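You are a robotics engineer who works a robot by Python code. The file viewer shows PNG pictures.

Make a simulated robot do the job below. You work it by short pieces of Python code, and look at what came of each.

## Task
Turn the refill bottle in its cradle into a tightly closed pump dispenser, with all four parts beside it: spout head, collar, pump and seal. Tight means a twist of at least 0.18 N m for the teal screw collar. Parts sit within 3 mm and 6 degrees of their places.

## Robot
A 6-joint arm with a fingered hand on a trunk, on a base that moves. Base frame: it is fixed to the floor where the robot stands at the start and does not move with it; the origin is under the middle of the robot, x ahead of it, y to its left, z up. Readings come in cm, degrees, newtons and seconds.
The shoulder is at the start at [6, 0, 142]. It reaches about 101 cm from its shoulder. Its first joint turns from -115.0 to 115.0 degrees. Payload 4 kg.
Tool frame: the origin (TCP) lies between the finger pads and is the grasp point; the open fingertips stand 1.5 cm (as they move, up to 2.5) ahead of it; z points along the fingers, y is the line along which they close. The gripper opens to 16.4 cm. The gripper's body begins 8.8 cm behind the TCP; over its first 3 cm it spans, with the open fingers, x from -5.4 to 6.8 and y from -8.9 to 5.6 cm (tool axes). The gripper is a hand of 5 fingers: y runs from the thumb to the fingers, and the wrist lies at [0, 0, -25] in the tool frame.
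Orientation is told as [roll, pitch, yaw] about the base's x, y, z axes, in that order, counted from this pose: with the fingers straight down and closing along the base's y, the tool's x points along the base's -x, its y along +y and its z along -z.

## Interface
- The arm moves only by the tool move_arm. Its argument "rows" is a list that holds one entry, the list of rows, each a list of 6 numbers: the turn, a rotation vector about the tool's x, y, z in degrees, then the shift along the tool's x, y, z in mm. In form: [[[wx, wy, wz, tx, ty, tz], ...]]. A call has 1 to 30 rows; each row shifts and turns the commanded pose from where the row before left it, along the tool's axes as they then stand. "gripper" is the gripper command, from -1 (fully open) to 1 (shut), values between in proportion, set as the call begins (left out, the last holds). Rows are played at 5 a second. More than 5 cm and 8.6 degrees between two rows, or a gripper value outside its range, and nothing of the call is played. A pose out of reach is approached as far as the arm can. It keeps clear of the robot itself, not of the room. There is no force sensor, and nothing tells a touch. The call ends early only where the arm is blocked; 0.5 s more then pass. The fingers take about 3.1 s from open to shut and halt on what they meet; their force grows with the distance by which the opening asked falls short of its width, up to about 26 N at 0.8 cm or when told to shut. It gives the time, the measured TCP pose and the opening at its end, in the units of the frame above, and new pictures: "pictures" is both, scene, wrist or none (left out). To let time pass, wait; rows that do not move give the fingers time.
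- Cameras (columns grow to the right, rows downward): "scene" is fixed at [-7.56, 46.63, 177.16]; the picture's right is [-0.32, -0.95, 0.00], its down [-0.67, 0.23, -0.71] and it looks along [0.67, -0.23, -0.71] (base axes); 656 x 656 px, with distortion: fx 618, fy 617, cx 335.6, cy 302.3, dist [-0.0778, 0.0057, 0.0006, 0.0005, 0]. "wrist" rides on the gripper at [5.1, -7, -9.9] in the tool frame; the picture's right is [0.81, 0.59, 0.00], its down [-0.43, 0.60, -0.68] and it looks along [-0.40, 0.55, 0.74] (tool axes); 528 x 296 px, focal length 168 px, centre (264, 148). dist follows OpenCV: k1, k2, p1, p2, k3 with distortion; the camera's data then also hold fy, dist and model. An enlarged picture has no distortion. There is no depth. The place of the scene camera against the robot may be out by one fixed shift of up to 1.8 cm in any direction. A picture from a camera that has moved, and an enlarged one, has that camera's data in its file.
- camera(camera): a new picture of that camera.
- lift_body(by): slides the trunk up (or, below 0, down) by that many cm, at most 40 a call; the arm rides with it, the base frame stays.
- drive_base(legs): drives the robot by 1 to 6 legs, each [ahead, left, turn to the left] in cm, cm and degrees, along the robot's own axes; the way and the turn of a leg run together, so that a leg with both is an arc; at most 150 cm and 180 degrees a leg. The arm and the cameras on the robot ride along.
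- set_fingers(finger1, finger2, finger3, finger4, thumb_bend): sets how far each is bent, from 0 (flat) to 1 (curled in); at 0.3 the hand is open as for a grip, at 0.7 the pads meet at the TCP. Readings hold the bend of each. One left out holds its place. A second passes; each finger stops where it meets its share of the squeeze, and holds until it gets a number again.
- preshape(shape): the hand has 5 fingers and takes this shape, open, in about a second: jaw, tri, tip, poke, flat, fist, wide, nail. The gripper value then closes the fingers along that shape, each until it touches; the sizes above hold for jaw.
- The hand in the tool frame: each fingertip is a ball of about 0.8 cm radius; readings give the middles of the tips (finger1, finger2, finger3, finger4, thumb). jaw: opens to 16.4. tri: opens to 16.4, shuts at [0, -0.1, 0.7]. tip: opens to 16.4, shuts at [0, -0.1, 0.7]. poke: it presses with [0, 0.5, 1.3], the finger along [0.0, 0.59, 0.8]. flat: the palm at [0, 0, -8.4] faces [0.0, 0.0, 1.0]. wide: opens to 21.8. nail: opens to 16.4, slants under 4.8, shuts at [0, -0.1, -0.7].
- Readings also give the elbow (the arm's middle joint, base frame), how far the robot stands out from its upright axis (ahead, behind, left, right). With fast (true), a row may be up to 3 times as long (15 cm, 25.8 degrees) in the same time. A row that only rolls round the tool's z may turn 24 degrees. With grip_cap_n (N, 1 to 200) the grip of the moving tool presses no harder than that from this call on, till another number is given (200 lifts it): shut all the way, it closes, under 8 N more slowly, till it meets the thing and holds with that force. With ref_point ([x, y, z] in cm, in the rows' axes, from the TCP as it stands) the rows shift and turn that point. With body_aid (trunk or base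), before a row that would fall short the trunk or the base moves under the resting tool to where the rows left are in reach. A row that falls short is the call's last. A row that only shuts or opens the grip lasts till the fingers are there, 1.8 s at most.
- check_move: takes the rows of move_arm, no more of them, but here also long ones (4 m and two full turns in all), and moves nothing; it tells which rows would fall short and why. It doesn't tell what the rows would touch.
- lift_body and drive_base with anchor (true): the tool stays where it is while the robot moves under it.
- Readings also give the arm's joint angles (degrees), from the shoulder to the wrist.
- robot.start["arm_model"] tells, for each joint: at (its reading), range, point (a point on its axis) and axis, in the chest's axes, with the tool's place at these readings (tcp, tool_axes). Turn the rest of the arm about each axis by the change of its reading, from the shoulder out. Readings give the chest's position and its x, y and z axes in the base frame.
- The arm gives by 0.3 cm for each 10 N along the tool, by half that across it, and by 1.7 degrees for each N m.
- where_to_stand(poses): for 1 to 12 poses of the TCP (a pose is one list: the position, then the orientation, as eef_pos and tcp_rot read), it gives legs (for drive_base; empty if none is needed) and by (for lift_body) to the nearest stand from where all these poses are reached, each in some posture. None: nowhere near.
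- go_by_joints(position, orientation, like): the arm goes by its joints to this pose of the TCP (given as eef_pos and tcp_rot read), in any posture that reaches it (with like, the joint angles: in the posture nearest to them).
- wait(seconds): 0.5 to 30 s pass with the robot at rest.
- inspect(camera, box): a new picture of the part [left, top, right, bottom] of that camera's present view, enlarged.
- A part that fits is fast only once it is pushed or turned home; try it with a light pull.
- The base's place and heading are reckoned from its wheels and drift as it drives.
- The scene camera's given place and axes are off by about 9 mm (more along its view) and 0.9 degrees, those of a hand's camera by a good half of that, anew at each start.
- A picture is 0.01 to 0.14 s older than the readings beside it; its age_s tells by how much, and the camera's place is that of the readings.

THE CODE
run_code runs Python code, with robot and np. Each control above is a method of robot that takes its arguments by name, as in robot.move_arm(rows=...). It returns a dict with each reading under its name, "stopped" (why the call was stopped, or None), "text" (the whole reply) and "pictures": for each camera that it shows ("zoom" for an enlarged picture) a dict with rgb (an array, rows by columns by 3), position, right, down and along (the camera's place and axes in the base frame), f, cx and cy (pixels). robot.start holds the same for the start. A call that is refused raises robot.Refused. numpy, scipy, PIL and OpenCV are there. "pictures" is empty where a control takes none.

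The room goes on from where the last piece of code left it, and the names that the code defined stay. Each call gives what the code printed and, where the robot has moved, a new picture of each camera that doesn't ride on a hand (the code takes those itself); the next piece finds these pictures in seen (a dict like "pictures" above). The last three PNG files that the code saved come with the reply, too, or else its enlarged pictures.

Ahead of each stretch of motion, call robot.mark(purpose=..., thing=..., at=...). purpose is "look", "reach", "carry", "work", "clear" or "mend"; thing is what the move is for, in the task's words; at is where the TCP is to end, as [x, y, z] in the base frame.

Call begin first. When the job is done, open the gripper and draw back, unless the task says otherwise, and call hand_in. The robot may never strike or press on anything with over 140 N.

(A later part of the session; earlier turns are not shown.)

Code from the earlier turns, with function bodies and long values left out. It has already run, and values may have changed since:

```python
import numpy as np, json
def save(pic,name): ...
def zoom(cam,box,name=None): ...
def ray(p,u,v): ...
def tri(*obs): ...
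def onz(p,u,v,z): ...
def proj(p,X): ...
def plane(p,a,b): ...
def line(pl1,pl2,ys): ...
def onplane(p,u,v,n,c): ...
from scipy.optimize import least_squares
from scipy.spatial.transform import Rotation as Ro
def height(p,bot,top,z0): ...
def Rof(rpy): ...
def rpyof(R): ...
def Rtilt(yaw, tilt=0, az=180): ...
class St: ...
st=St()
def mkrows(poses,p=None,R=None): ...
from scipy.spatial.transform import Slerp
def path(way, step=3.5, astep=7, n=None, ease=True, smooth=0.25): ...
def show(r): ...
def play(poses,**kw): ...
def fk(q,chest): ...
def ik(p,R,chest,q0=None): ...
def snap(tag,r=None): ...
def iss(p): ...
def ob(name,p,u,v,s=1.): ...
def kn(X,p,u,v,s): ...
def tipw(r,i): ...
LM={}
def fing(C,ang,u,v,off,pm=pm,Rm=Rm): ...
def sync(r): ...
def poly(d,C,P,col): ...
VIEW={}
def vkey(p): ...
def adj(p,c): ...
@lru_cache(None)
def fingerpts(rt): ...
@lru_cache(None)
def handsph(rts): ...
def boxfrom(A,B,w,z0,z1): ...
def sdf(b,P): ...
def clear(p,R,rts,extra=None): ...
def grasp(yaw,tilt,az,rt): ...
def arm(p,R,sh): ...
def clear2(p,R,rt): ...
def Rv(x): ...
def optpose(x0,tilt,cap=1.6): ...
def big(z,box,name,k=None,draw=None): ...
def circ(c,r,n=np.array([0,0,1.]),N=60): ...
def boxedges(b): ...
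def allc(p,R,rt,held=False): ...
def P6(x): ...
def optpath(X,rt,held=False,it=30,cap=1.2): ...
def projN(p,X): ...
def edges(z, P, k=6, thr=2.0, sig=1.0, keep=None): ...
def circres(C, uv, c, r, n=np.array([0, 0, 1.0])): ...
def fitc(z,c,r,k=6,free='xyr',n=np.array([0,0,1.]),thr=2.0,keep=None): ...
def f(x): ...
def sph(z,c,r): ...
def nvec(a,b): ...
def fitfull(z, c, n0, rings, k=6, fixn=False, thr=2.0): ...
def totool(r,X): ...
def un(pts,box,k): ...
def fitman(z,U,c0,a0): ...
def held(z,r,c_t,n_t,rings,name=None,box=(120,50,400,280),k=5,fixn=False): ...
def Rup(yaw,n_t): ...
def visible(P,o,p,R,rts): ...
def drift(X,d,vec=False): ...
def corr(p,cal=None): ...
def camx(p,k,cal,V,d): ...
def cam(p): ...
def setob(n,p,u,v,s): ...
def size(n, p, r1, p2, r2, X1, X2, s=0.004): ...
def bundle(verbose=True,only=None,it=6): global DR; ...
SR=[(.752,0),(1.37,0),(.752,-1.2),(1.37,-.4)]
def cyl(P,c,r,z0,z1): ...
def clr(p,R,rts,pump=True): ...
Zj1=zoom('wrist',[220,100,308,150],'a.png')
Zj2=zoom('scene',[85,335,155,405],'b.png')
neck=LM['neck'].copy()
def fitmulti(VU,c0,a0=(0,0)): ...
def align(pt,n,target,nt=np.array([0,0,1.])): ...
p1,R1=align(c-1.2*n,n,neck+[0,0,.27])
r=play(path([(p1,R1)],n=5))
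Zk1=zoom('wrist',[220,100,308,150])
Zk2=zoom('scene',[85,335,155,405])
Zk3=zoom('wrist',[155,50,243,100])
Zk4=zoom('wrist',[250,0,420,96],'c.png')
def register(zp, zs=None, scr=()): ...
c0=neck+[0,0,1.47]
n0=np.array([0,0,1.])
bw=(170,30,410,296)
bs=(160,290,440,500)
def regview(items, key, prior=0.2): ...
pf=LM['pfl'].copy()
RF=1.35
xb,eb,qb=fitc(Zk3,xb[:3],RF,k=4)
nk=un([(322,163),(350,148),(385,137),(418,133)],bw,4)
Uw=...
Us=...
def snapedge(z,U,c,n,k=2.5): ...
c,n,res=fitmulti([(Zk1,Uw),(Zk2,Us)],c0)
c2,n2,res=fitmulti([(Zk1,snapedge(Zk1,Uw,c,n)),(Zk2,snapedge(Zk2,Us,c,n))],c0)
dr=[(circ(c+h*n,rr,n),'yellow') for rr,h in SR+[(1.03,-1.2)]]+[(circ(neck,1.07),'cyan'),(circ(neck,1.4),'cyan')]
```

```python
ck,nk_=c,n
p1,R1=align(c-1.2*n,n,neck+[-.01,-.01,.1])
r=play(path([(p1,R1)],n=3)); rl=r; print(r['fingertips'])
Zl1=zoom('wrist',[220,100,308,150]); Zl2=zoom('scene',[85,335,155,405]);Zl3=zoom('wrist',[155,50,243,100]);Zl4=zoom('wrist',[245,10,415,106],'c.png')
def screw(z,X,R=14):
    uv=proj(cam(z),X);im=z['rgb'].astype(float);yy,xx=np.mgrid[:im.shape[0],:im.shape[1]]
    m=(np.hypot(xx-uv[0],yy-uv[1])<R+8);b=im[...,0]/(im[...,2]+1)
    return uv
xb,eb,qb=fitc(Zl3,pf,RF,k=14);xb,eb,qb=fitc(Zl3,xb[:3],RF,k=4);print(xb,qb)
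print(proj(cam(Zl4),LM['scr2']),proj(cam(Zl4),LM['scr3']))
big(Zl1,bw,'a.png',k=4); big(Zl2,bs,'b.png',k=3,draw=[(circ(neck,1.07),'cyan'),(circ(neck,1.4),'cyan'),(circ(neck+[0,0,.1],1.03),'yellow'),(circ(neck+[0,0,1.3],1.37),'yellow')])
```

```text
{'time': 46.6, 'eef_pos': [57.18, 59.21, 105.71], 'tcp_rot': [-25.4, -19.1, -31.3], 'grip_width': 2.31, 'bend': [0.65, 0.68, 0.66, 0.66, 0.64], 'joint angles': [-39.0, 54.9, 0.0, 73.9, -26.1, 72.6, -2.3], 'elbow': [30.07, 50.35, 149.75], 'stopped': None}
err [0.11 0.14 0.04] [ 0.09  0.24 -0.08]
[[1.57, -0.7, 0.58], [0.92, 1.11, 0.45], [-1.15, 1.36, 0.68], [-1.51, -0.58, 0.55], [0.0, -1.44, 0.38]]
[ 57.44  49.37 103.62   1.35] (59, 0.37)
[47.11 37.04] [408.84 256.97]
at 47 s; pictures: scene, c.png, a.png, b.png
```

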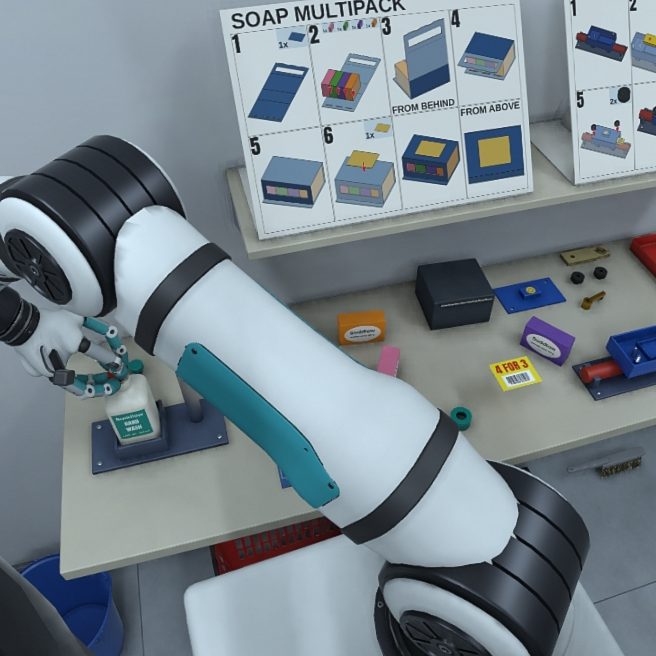

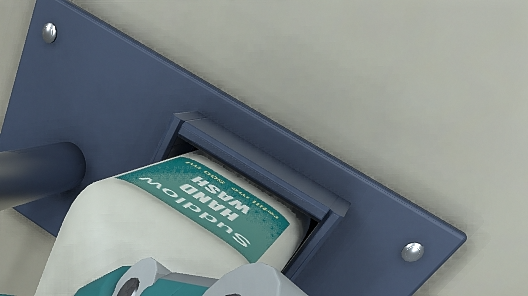

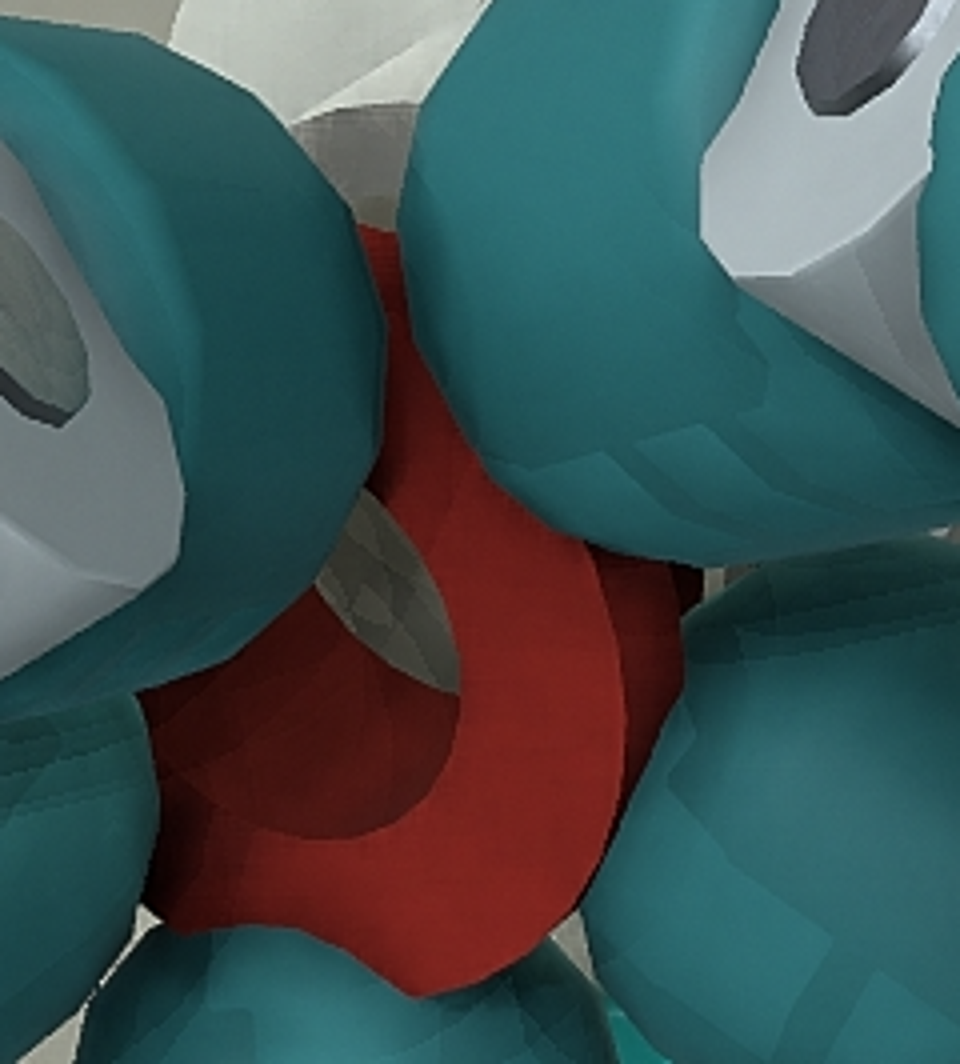

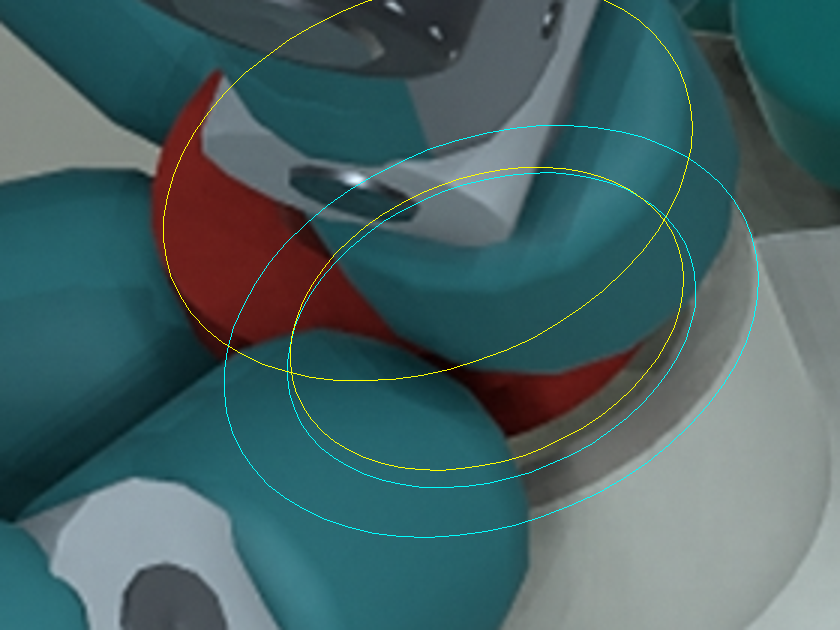

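```python
nk=un([(292,124),(325,111),(365,103),(412,104)],bw,4)
regview([(Zl3,eb,pf,RF,1.5),(Zl4,np.array([49.,33.]),LM['scr2'],None,1),(Zl4,np.array([413,252.]),LM['scr3'],None,1),(Zl1,nk,neck,1.4,.7)],vkey(Zl1))
Uw=[(un([(362,487),(392,515),(422,555),(445,605),(457,655),(460,705),(452,755),(430,797),(392,826),(335,839),(275,831),(215,805)],bw,4),.752,0),
(un([(586,542),(608,600),(622,665),(626,735),(621,800),(603,860),(575,908),(540,942),(485,977),(425,997),(142,905),(165,923)],bw,4),1.37,0),
(un([(316,583),(342,620),(378,655),(420,680),(457,694)],bw,4),.752,-1.2),(un([(669,565),(679,615),(684,670)],bw,4),1.37,-.4),(un([(702,572),(702,598)],bw,4),1.03,-1.2)]
Us=[(un([(218,70),(185,108),(163,148),(152,200),(158,255),(182,305),(222,340)],bs,3),1.37,0),(un([(512,437),(555,423),(595,398),(625,368),(642,345)],bs,3),1.03,-1.2)]
c,n,res=fitmulti([(Zl1,Uw)],c0)
c,n,res=fitmulti([(Zl1,Uw),(Zl2,Us)],c0);print(res);print('bottom-neck',c-1.2*n-neck)
print([ (round(float(np.linalg.norm(np.cross(tipw(rl,i)+VIEW[vkey(Zl1)][3:]-c,n))),2),round(float((tipw(rl,i)+VIEW[vkey(Zl1)][3:]-c)@n),2)) for i in range(5)])
```

```text
view [ 0.11 -0.    0.23  0.16 -0.16  0.07] rms 0.51 [0.11 0.09 0.08 0.04 0.03 0.03]
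c [ 57.12  58.27 105.23] tilt [ 0.3  -1.46] sd [0.03 0.01 0.04 0.19 0.31] rms 0.36
c [ 57.01  58.3  105.36] tilt [ 0.43 -1.53] sd [0.01 0.   0.01 0.19 0.31] rms 0.67
[-0.1  -0.52 -0.68 -0.31  0.11  0.09 -0.42 -0.8  -0.3   0.47  0.63  0.17 -0.23 -0.23  0.06  0.33 -0.14 -0.42 -0.37  0.34  0.51  0.1   1.15  0.96  0.76  0.28
 -0.14 -0.13 -0.39  0.48  0.64  0.52  1.27  0.62 -0.69 -0.58 -0.12  1.18  1.58  0.17 -0.7   2.52  0.89  0.45  0.73  0.72]
bottom-neck [-0.05  0.07  0.25]
[(1.52, -0.33), (1.74, -0.75), (2.22, -0.34), (1.38, 0.71), (0.68, 0.69)]
at 47 s; pictures: none, as the robot has not moved
```

```python
p0=st.p.copy();d=np.array([-.055,-.07,0])
r=play([(p0+d+[0,0,-.03],st.R),(p0+d+[0,0,-.12],st.R),(p0+d+[0,0,-.24],st.R),(p0+d+[0,0,-.37],st.R)]); rm=r; print(r['fingertips'])
Zm1=zoom('wrist',[220,100,308,150]); Zm2=zoom('scene',[85,335,155,405]);Zm3=zoom('wrist',[155,50,243,100]);Zm4=zoom('wrist',[245,10,415,106],'c.png')
xb,eb,qb=fitc(Zm3,pf,RF,k=14);xb,eb,qb=fitc(Zm3,xb[:3],RF,k=4);print(xb,qb)
big(Zm1,bw,'a.png',k=4); big(Zm2,bs,'b.png',k=3,draw=[(circ(neck,1.07),'cyan'),(circ(neck,1.4),'cyan'),(circ(neck+[0,0,-.26],1.03),'yellow'),(circ(neck+[0,0,.94],1.37),'yellow')])
```

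```text
{'time': 47.7, 'eef_pos': [57.04, 59.32, 105.7], 'tcp_rot': [-25.1, -19.2, -31.2], 'grip_width': 2.36, 'bend': [0.66, 0.7, 0.66, 0.66, 0.64], 'joint angles': [-39.1, 54.8, 0.0, 74.3, -26.2, 72.1, -2.0], 'elbow': [29.75, 50.33, 149.79], 'stopped': None}
err [0.02 0.32 0.4 ] [0.28 0.   0.12]
[[1.57, -0.7, 0.58], [0.71, 1.15, 0.34], [-1.32, 1.26, 0.62], [-1.57, -0.66, 0.58], [-0.02, -1.59, 0.34]]
[ 57.74  49.14 103.62   1.35] (14, 0.61)
at 48 s; pictures: scene, c.png, a.png, b.png
```

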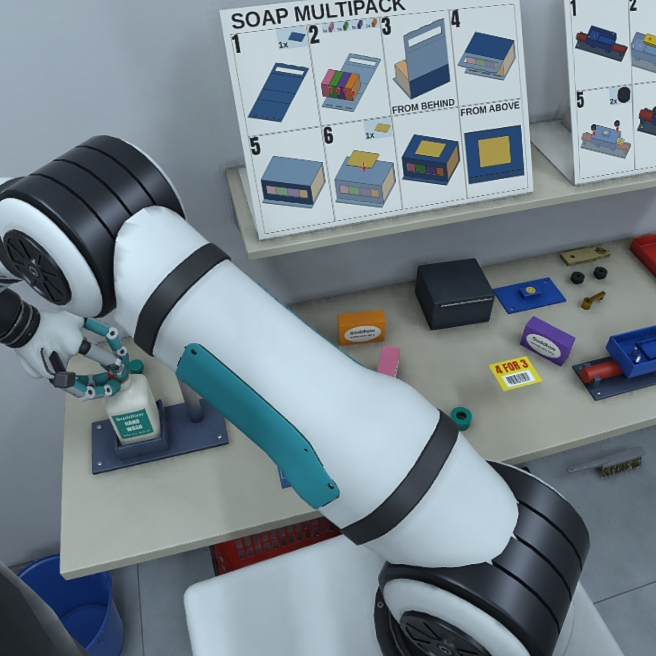

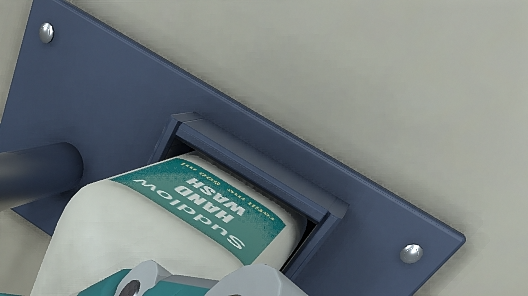

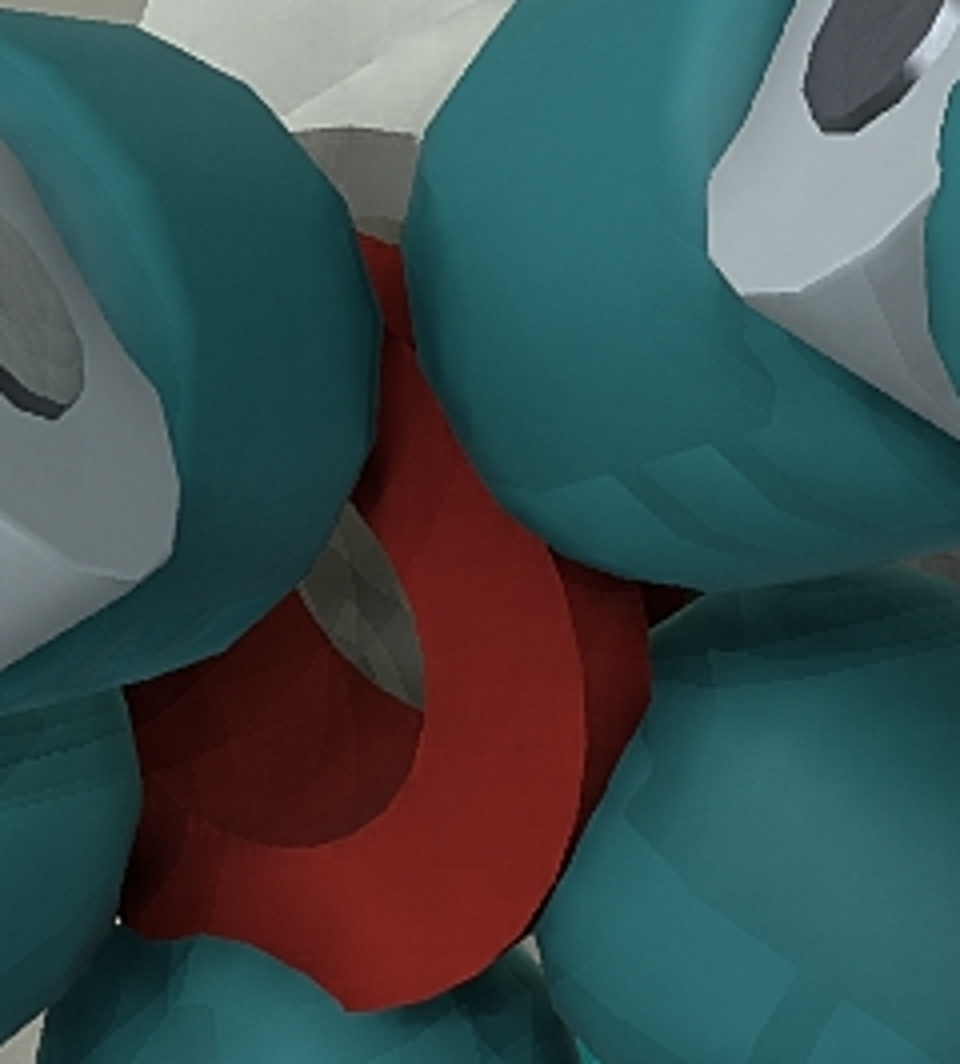

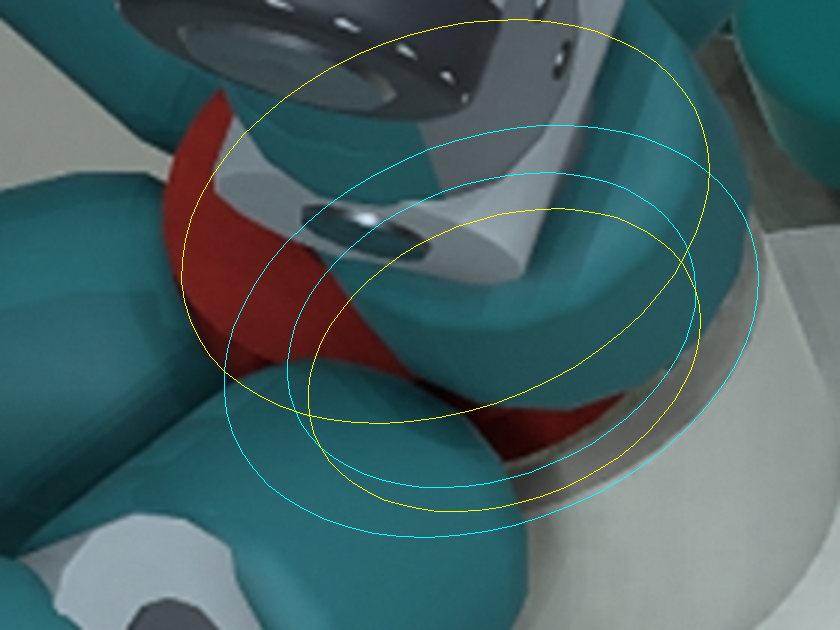

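```python
xb,eb,qb=fitc(Zm3,[57.45,49.37,pf[2]],RF,k=8);xb,eb,qb=fitc(Zm3,xb[:3],RF,k=4);print(xb,qb)
xn,en,qn=fitc(Zm2,neck,1.4,k=4,free='xy');print('neck now (scene)',xn,qn)
nk=un([(292,133),(330,128),(370,128),(415,134)],bw,4)
regview([(Zm3,eb,pf,RF,1.5),(Zm4,np.array([46.5,33.]),LM['scr2'],None,1),(Zm4,np.array([411,253.5]),LM['scr3'],None,1)],vkey(Zm1))
print('neck res',circres(cam(Zm1),nk,neck,1.4))
Uw=[(un([(350,502),(378,537),(402,580),(418,630),(425,680),(423,730),(412,775),(388,813),(355,838),(305,848),(250,840)],bw,4),.752,0),
(un([(550,548),(568,600),(581,665),(585,735),(580,800),(562,865),(537,915),(500,960),(455,990),(400,1008),(350,1011),(392,332),(414,352)],bw,4),1.37,0),
(un([(300,585),(320,622),(350,660),(385,690),(420,709)],bw,4),.752,-1.2),(un([(640,585),(648,630),(651,690),(362,235),(398,246)],bw,4),1.37,-.4)]
Us=[(un([(220,90),(190,125),(170,165),(163,215),(172,265),(195,310),(235,345),(275,362)],bs,3),1.37,0),(un([(505,461),(550,447),(590,424),(622,397)],bs,3),1.03,-1.2)]
c,n,res=fitmulti([(Zm1,Uw)],c0);cw,nw_=c,n;print('bottom-neck',c-1.2*n-neck)
c,n,res=fitmulti([(Zm1,Uw),(Zm2,Us)],c0);print(res);print('bottom-neck',c-1.2*n-neck)
for i in range(5):
    t=tipw(rm,i)+VIEW[vkey(Zm1)][3:]-neck;print(i,t,'dist to rim',cyl(t[None],[0,0],1.4,-2,0))
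dr=[(circ(c+h*n,rr,n),'yellow') for rr,h in SR+[(1.03,-1.2)]]+[(circ(neck,1.07),'cyan'),(circ(neck,1.4),'cyan')]
big(Zm1,bw,'a.png',k=4,draw=dr); big(Zm2,bs,'b.png',k=3,draw=dr)
```

```text
[ 57.58  49.32 103.62   1.36] (49, 0.41)
neck now (scene) [ 57.12  58.22 103.91   1.4 ] (30, 0.35)
view [ 0.2   0.05  0.07  0.07 -0.11  0.1 ] rms 0.55 [0.15 0.1  0.12 0.05 0.07 0.04]
neck res [0.78 3.04 5.13 7.21]
c [ 57.03  58.23 105.43] tilt [-1.1  -6.23] sd [0.03 0.01 0.04 0.2  0.32] rms 0.38
bottom-neck [-0.    0.1   0.33]
c [ 57.11  58.21 105.32] tilt [-1.24 -5.81] sd [0.02 0.01 0.02 0.18 0.33] rms 3.1
[ 0.22  0.21  0.31  0.8   1.08  0.88  0.04 -0.58 -0.98 -0.52 -0.55  0.21  0.2   0.5   0.73  0.38  0.04 -0.55 -1.23 -1.28 -1.05 -0.56  0.17  0.36 -0.03 -0.21
 -0.35 -0.38 -0.22  0.33  0.31  0.39 -0.44 -1.7   6.43  4.11  1.79 -0.59 -3.63 -7.02 -8.63 -8.32 -7.65 -7.89 -7.11 -6.11]
bottom-neck [0.08 0.06 0.22]
0 [-1.6   0.93  1.16] dist to rim [1.24]
1 [0.17 1.93 0.91] dist to rim [1.05]
2 [1.89 0.87 1.29] dist to rim [1.46]
3 [ 0.96 -0.58  2.18] dist to rim [2.18]
4 [-0.85 -0.35  2.24] dist to rim [2.24]
at 48 s; pictures: a.png, b.png
```

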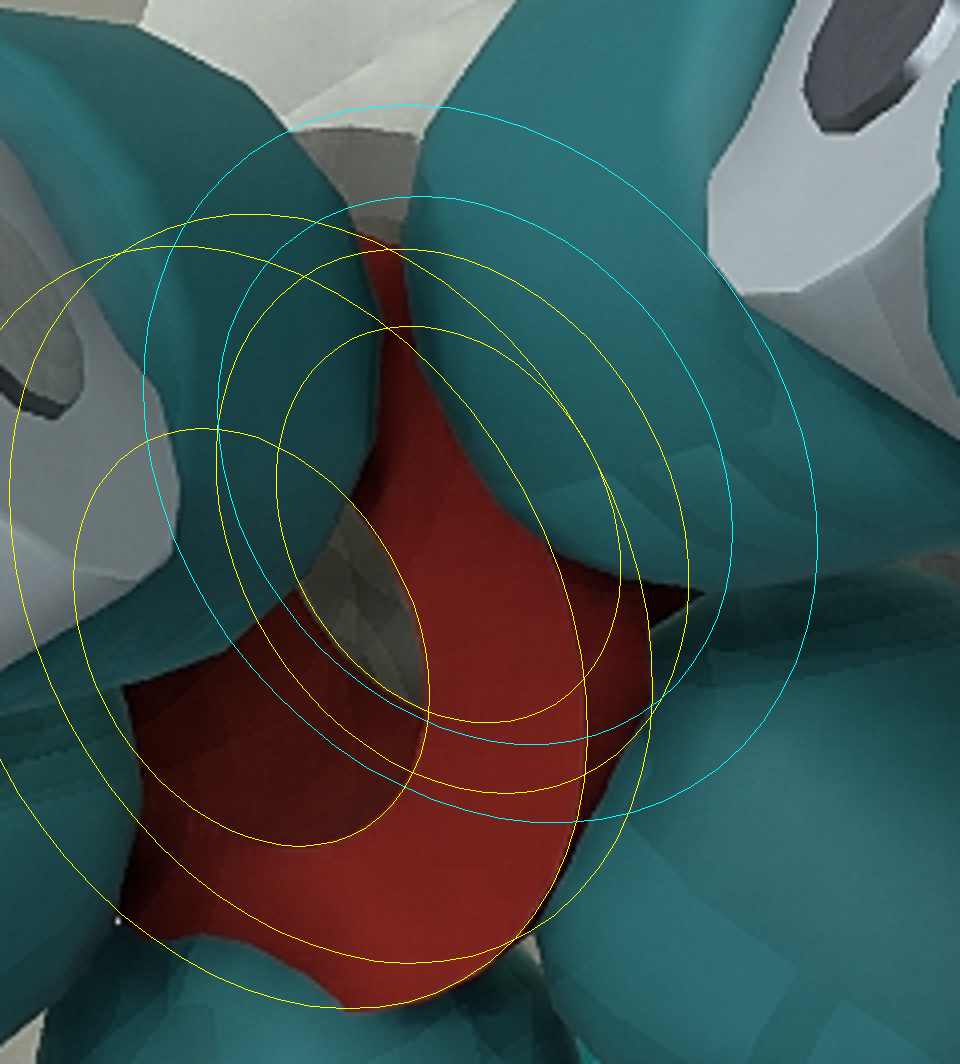

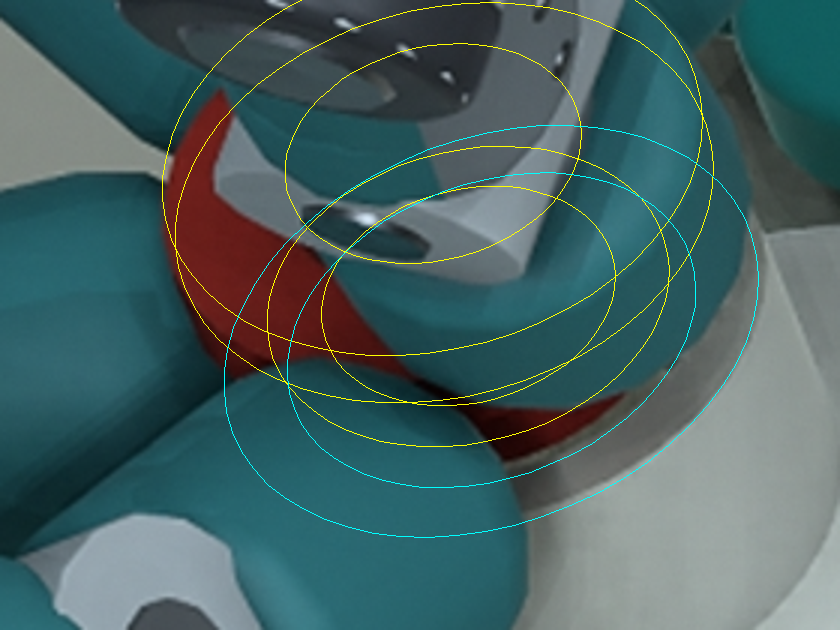

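```python
def jointfit(zw,Uw,zs,Us,nkw,nks,extra,c0):
    key=vkey(zw);Cs=cam(zs)
    def f(y):
        v=y[7:];n=nvec(*y[3:5]);N=np.r_[y[5:7],neck[2]];C=adj(corr(zw),v)
        res=[circres(C,uv,y[:3]+h*n,r_,n) for uv,r_,h in Uw]+[circres(Cs,uv,y[:3]+h*n,r_,n) for uv,r_,h in Us]
        res+=[circres(C,uv,N,r_)/.7 for uv,r_ in nkw]+[circres(Cs,uv,N,r_)/1.5 for uv,r_ in nks]
        for z,uv,c,r_,s in extra:
            C2=adj(corr(z),v);res.append((circres(C2,uv,c,r_) if r_ else proj(C2,c)-uv)/s)
        return np.concatenate(res+[v/[.12,.12,.12,.2,.2,.2]])
    s=least_squares(f,np.r_[c0,0,0,neck[:2],np.zeros(6)],loss='soft_l1');y=s.x;VIEW[key]=y[7:];n=nvec(*y[3:5]);N=np.r_[y[5:7],neck[2]]
    print('c',y[:3],'tilt',y[3:5],'neck',N,'view',y[7:],'rms',s.fun.std().round(2),'bottom-neck',y[:3]-1.2*n-N);print(s.fun)
    return y[:3],n,N
xo_,eo_,q1=fitc(Zm2,xn[:3],1.4,k=3,free='xy');xi_,ei_,q2=fitc(Zm2,xn[:3],1.07,k=3,free='xy');print(xo_,q1,xi_,q2)
sel=lambda e_:e_[(e_[:,0]>335)&(e_[:,1]>375)]
nki=un([(355,219),(380,217),(403,221)],bw,4)
c,n,N=jointfit(Zm1,Uw,Zm2,Us,[(nk,1.4),(nki,1.07)],[(sel(eo_),1.4),(sel(ei_),1.07)],[(Zm4,np.array([46.5,33.]),LM['scr2'],None,1),(Zm4,np.array([411,253.5]),LM['scr3'],None,1)],c0)
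dr=[(circ(c+h*n,rr,n),'yellow') for rr,h in SR+[(1.03,-1.2)]]+[(circ(N,1.07),'cyan'),(circ(N,1.4),'cyan')]
big(Zm1,bw,'a.png',k=4,draw=dr); big(Zm2,bs,'b.png',k=3,draw=dr); big(Zm3,(0,0,528,296),'c.png',k=2,draw=[(circ(pf,1.35),'red')])
for i in range(5):
    t=tipw(rm,i)+VIEW[vkey(Zm1)][3:]-N;print(i,t,'dist to rim',cyl(t[None],[0,0],1.4,-2,0))
```

```text
[ 57.12  58.22 103.91   1.4 ] (29, 0.25) [ 57.11  58.22 103.91   1.07] (11, 0.33)
c [ 57.07  58.26 105.16] tilt [-1.22 -6.01] neck [ 57.11  58.22 103.91] view [ 0.09  0.03 -0.    0.08 -0.04 -0.14] rms 0.38 bottom-neck [-0.01  0.16  0.05]
[-0.18 -0.24 -0.17  0.32  0.64  0.56 -0.1  -0.47 -0.61  0.08  0.15 -0.19 -0.2   0.12  0.43  0.19  0.05 -0.36 -0.81 -0.66 -0.25  0.32  0.03  0.18  0.02 -0.07
 -0.1  -0.04  0.24  0.17  0.19  0.32 -0.28 -1.6   0.9   0.12 -0.1   0.49  0.51 -0.64 -0.78  0.18  0.9   0.11  0.1   0.03  0.14  0.2   0.2   0.17  0.09 -0.82
 -0.39  0.25  0.08  0.24  0.22  0.21  0.2   0.18  0.    0.15 -0.04  0.12  0.09 -0.1   0.06  0.19 -0.    0.15  0.11 -0.08  0.06 -0.14 -0.2  -0.23 -0.25  0.04
 -0.49 -0.26  0.04  0.18  0.04  0.76  0.16  0.76  0.21 -0.01  0.39 -0.21 -0.7 ]
0 [-1.65  1.03  0.92] dist to rim [1.07]
1 [0.12 2.04 0.67] dist to rim [0.92]
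2 [1.83 0.98 1.05] dist to rim [1.25]
3 [ 0.91 -0.47  1.94] dist to rim [1.94]
4 [-0.9  -0.25  2.  ] dist to rim [2.]
at 48 s; pictures: a.png, b.png, c.png
```

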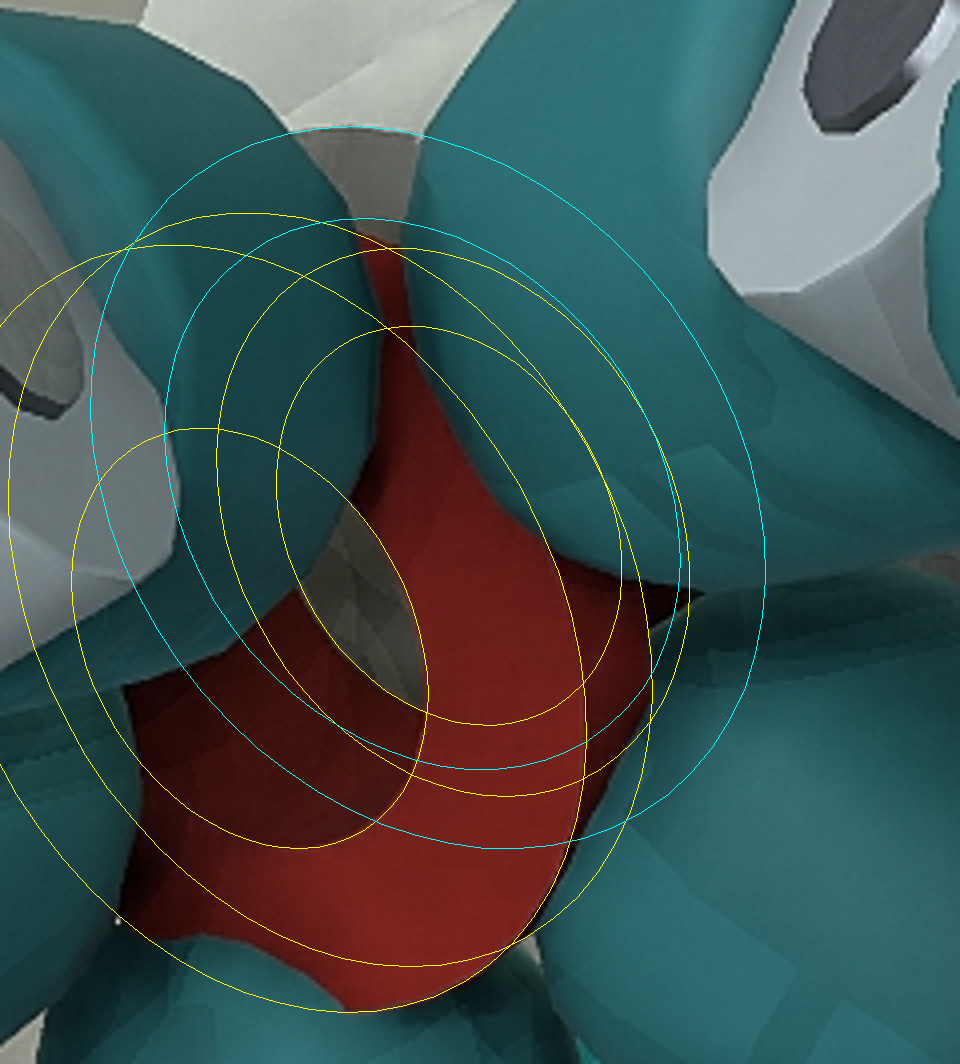

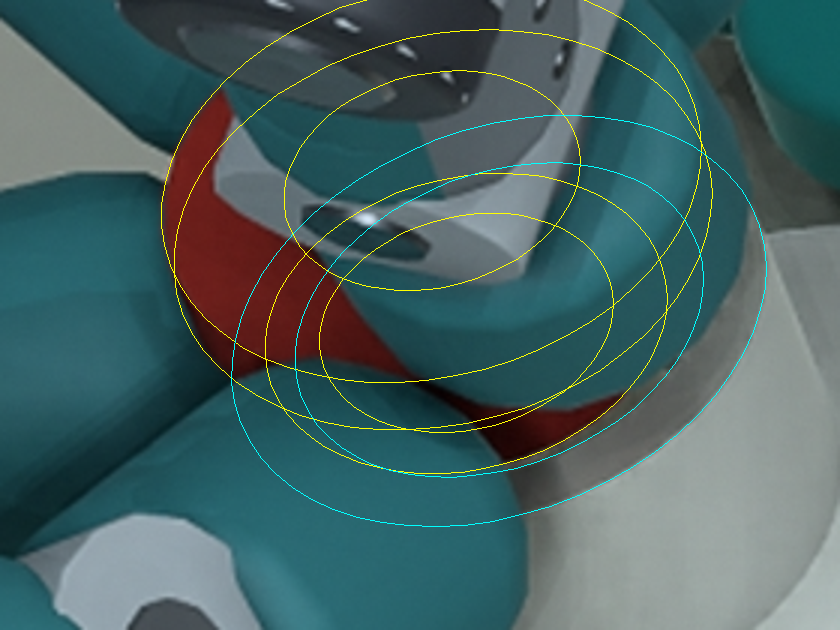

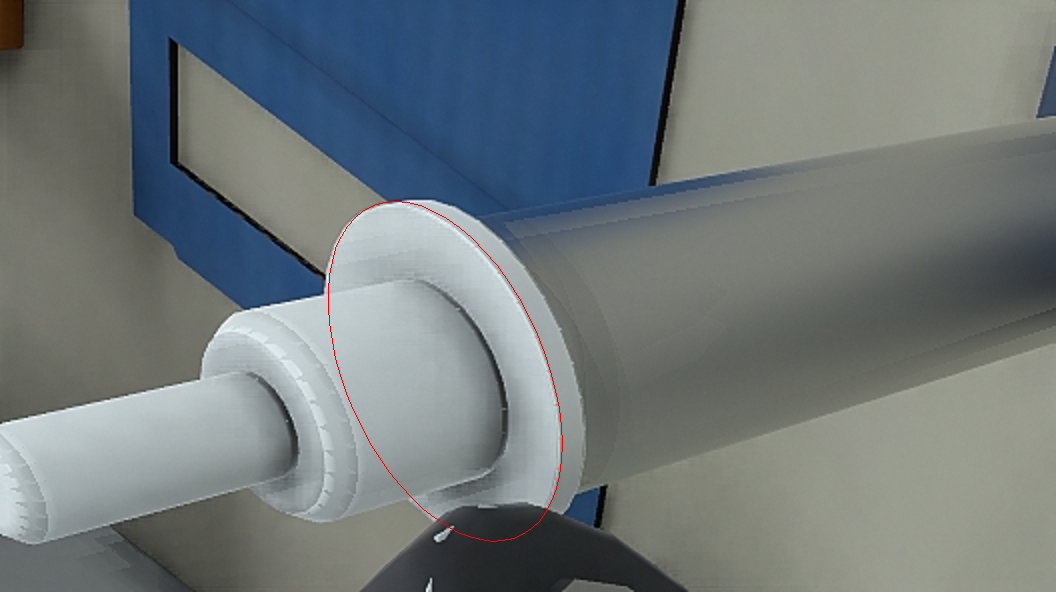

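```python
piv=N+[.1,1.4,0];dR=Ro.from_euler('x',3,degrees=True).as_matrix()
def rot_about(p,R,piv,dR): return piv+dR@(p-piv),dR@R
pa=st.p+[0,.14,.24]
pb,Rb=rot_about(pa,st.R,piv,dR);pb=pb+[0,-.17,0]
R_half=Slerp([0,1],Ro.from_matrix([st.R,Rb]))(.5).as_matrix()
r=play([(pa,st.R),((pa+pb)/2,R_half),(pb,Rb)]); rn=r; print(r['fingertips'])
Zn1=zoom('wrist',[220,100,308,150]); Zn2=zoom('scene',[85,335,155,405]);Zn4=zoom('wrist',[245,10,415,106],'c.png')
xn,en,qn=fitc(Zn2,N,1.4,k=4,free='xy');print('neck now (scene)',xn,qn)
big(Zn1,bw,'a.png',k=4); big(Zn2,bs,'b.png',k=3,draw=[(circ(xn[:3],1.07),'cyan'),(circ(xn[:3],1.4),'cyan')])
```

```text
{'time': 48.7, 'eef_pos': [57.05, 59.04, 105.65], 'tcp_rot': [-22.8, -17.9, -32.0], 'grip_width': 2.39, 'bend': [0.66, 0.69, 0.66, 0.66, 0.64], 'joint angles': [-38.3, 52.9, 0.0, 76.9, -24.9, 69.1, -2.8], 'elbow': [29.7, 49.7, 150.77], 'stopped': None}
err [0.03 0.15 0.13] [-0.18 -0.04  0.05]
[[1.57, -0.7, 0.58], [0.82, 1.25, 0.53], [-1.21, 1.28, 0.64], [-1.57, -0.66, 0.58], [0.02, -1.47, 0.38]]
neck now (scene) [ 57.12  58.17 103.91   1.4 ] (23, 0.33)
at 49 s; pictures: scene, c.png, a.png, b.png
```

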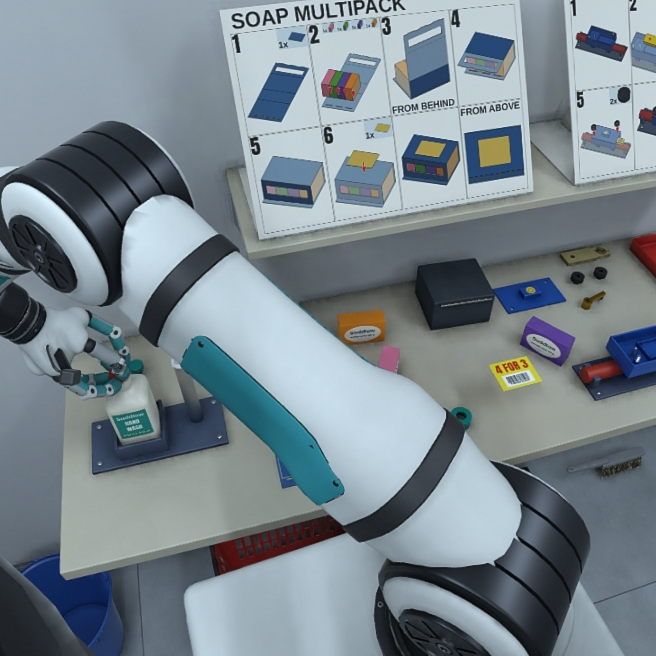

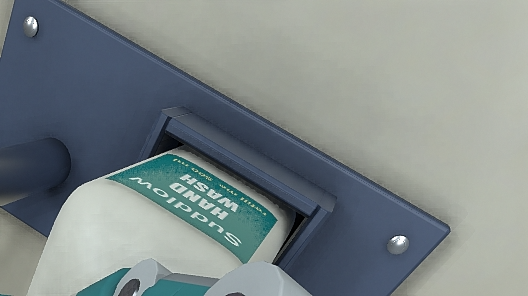

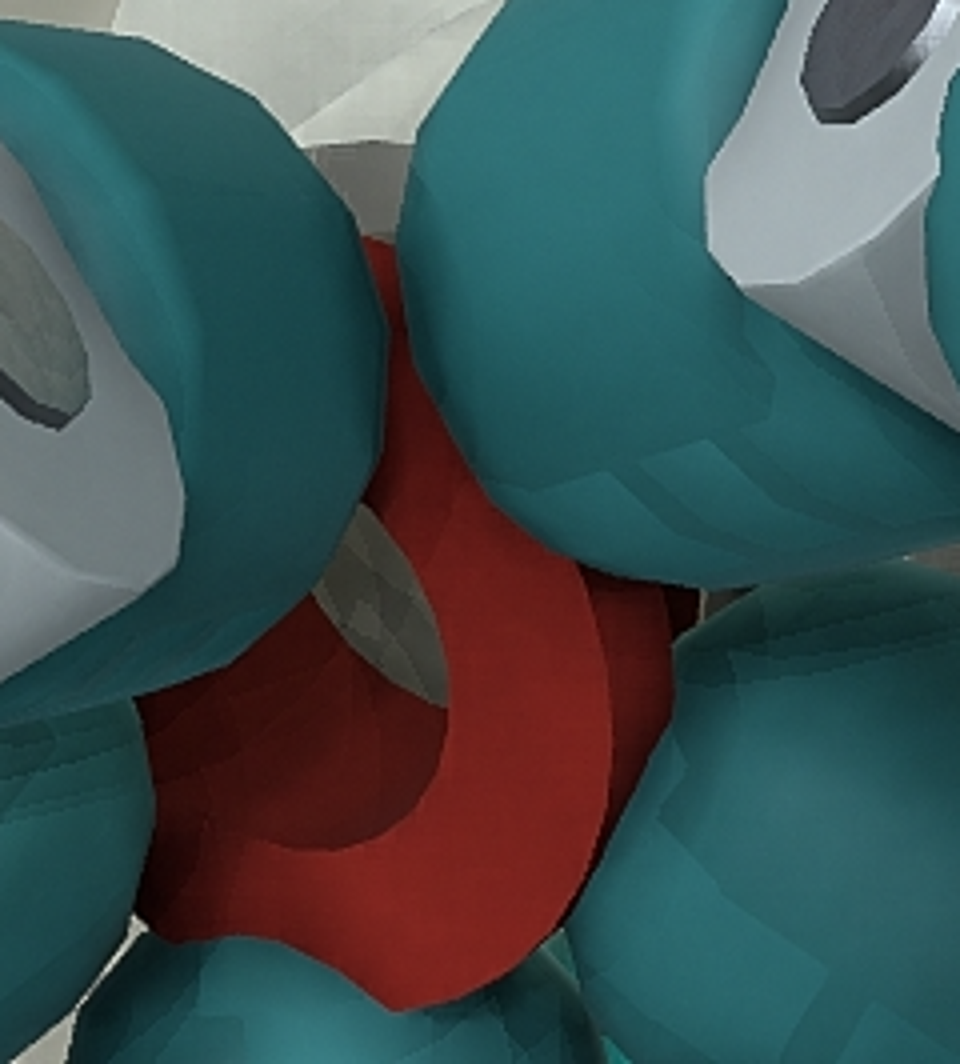

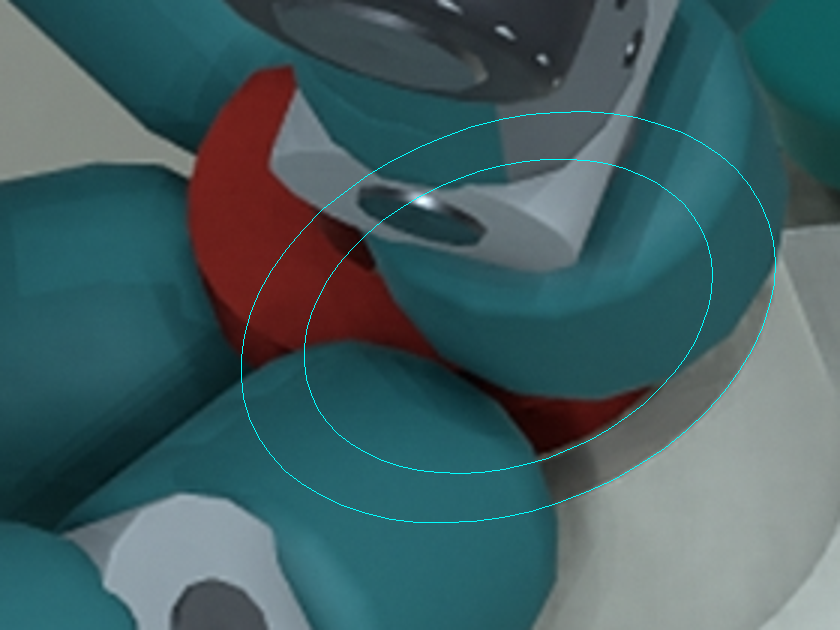

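```python
Uw=[(un([(362,504),(390,535),(418,578),(438,630),(447,680),(447,735),(436,778),(412,816),(378,842),(330,851),(270,843)],bw,4),.752,0),
(un([(580,565),(597,615),(607,675),(611,745),(606,808),(589,868),(563,920),(528,960),(482,990),(430,1008),(400,1011),(140,915),(165,938)],bw,4),1.37,0),
(un([(315,597),(338,630),(372,667),(408,693),(445,708)],bw,4),.752,-1.2),(un([(664,590),(670,640),(673,695),(366,236),(393,244)],bw,4),1.37,-.4),(un([(699,592),(698,618)],bw,4),1.03,-1.2)]
Us=[(un([(250,75),(215,118),(195,160),(188,210),(197,260),(220,300),(258,333),(295,350)],bs,3),1.37,0),(un([(365,267),(340,252),(325,228)],bs,3),.752,0)]
nk=un([(315,146),(345,141),(380,140),(412,144)],bw,4)
xo_,eo_,q1=fitc(Zn2,xn[:3],1.4,k=3,free='xy');xi_,ei_,q2=fitc(Zn2,xn[:3],1.07,k=3,free='xy')
sel=lambda e_:e_[(e_[:,0]>345)&(e_[:,1]>385)]
c,n,N=jointfit(Zn1,Uw,Zn2,Us,[(nk,1.4)],[(sel(eo_),1.4)],[(Zn4,np.array([30.5,27.]),LM['scr2'],None,1),(Zn4,np.array([398,245.5]),LM['scr3'],None,1)],c0)
dr=[(circ(c+h*n,rr,n),'yellow') for rr,h in SR+[(1.03,-1.2)]]+[(circ(N,1.07),'cyan'),(circ(N,1.4),'cyan')]
big(Zn1,bw,'a.png',k=4,draw=dr); big(Zn2,bs,'b.png',k=3,draw=dr)
B=circ(c-1.2*n,1.03,n,13)-N;print(np.c_[B,np.hypot(B[:,0],B[:,1])])
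for i in range(5):
    t=tipw(rn,i)+VIEW[vkey(Zn1)][3:]-N;print(i,t,'dist to rim',cyl(t[None],[0,0],1.4,-2,0))
```

```text
c [ 57.08  58.12 105.15] tilt [-0.37 -6.38] neck [ 57.12  58.18 103.91] view [ 0.13  0.12 -0.01  0.06 -0.01  0.19] rms 0.5 bottom-neck [-0.03  0.08  0.05]
[ 0.05  0.02 -0.01  0.41  0.72  0.37 -0.12 -0.52 -0.8   0.09  0.24 -0.61 -0.54  0.26  0.49  0.16 -0.07 -0.74 -0.96 -0.75 -0.52 -0.02  1.11  0.35  0.01  0.15
 -0.12 -0.23  0.16 -0.29  0.39  0.38 -0.83 -1.52  0.99  0.62 -0.14 -0.09 -0.02  0.31 -0.09 -0.6  -0.59  0.15  0.34  0.2   1.74 -0.07 -0.3  -0.2   0.41 -0.1
  0.07  0.06  0.06  0.06  0.04  0.05  0.21 -0.14  0.03  0.02  0.01  0.01 -0.   -0.02  0.16  0.13 -0.04  0.68 -0.25  0.81 -0.29  1.11  0.96 -0.1   0.29 -0.04
  0.93]
[[-1.06  0.08  0.04  1.06]
 [-0.92 -0.43 -0.01  1.02]
 [-0.54 -0.8  -0.05  0.97]
 [-0.03 -0.94 -0.07  0.94]
 [ 0.49 -0.8  -0.05  0.94]
 [ 0.86 -0.43 -0.    0.96]
 [ 1.    0.08  0.06  1.  ]
 [ 0.86  0.59  0.11  1.05]
 [ 0.49  0.97  0.15  1.08]
 [-0.03  1.11  0.16  1.11]
 [-0.54  0.97  0.14  1.11]
 [-0.92  0.59  0.1   1.1 ]
 [-1.06  0.08  0.04  1.06]]
0 [-1.67  0.87  1.19] dist to rim [1.29]
1 [0.08 1.91 0.75] dist to rim [0.91]
2 [1.74 0.86 1.27] dist to rim [1.38]
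3 [ 0.89 -0.69  2.14] dist to rim [2.14]
4 [-0.88 -0.37  2.13] dist to rim [2.13]
at 49 s; pictures: a.png, b.png
```

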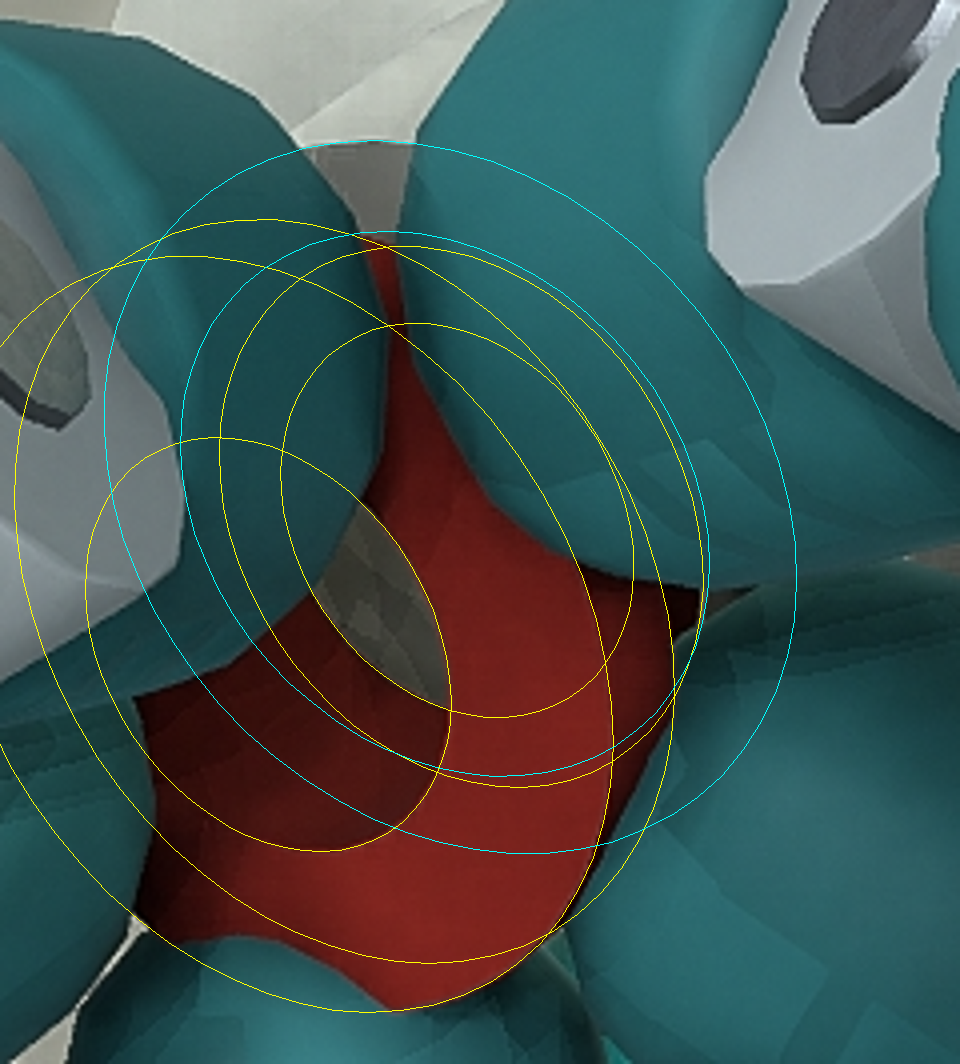

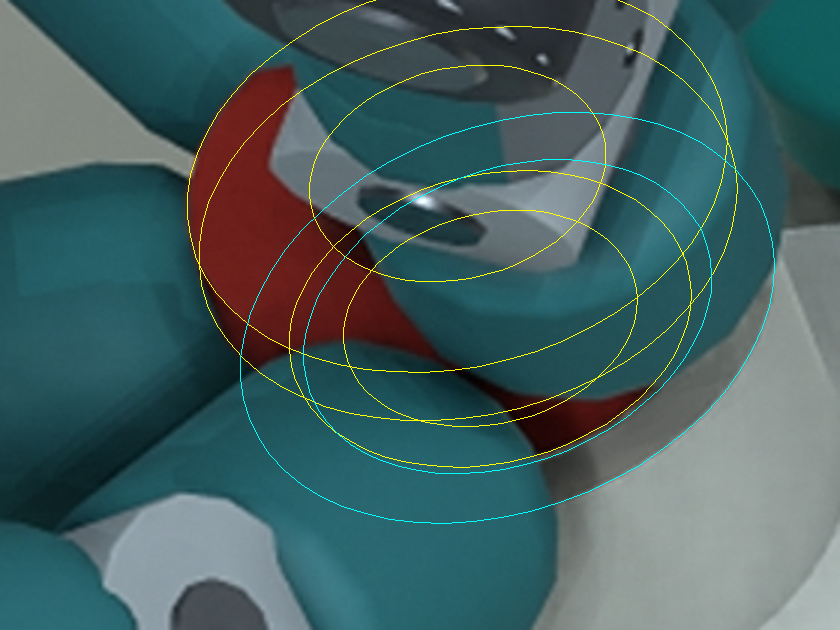

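```python
piv=N+[.1,1.4,0];dR=Ro.from_euler('x',3.5,degrees=True).as_matrix()
pb,Rb=rot_about(st.p,st.R,piv,dR);pb=pb+[.02,-.12,.04]
r=play(path([(pb,Rb)],n=3)); ro=r; print(r['fingertips'])
Zo1=zoom('wrist',[220,100,308,150]); Zo2=zoom('scene',[85,335,155,405]);Zo4=zoom('wrist',[235,5,405,101],'c.png')
xn,en,qn=fitc(Zo2,N,1.4,k=4,free='xy');print('neck now (scene)',xn,qn)
big(Zo1,bw,'a.png',k=4); big(Zo2,bs,'b.png',k=3,draw=[(circ(xn[:3],1.07),'cyan'),(circ(xn[:3],1.4),'cyan')])
```

```text
{'time': 49.6, 'eef_pos': [57.05, 58.88, 105.72], 'tcp_rot': [-19.7, -15.8, -32.9], 'grip_width': 2.31, 'bend': [0.65, 0.68, 0.66, 0.66, 0.64], 'joint angles': [-37.1, 51.0, 0.0, 79.3, -22.8, 65.7, -4.4], 'elbow': [29.59, 48.64, 151.93], 'stopped': None}
err [0.01 0.21 0.21] [-0.05  0.14  0.05]
[[1.57, -0.7, 0.58], [0.95, 1.12, 0.33], [-1.21, 1.28, 0.64], [-1.53, -0.54, 0.49], [0.02, -1.47, 0.38]]
neck now (scene) [ 57.14  58.18 103.91   1.4 ] (20, 0.45)
at 50 s; pictures: scene, c.png, a.png, b.png
```

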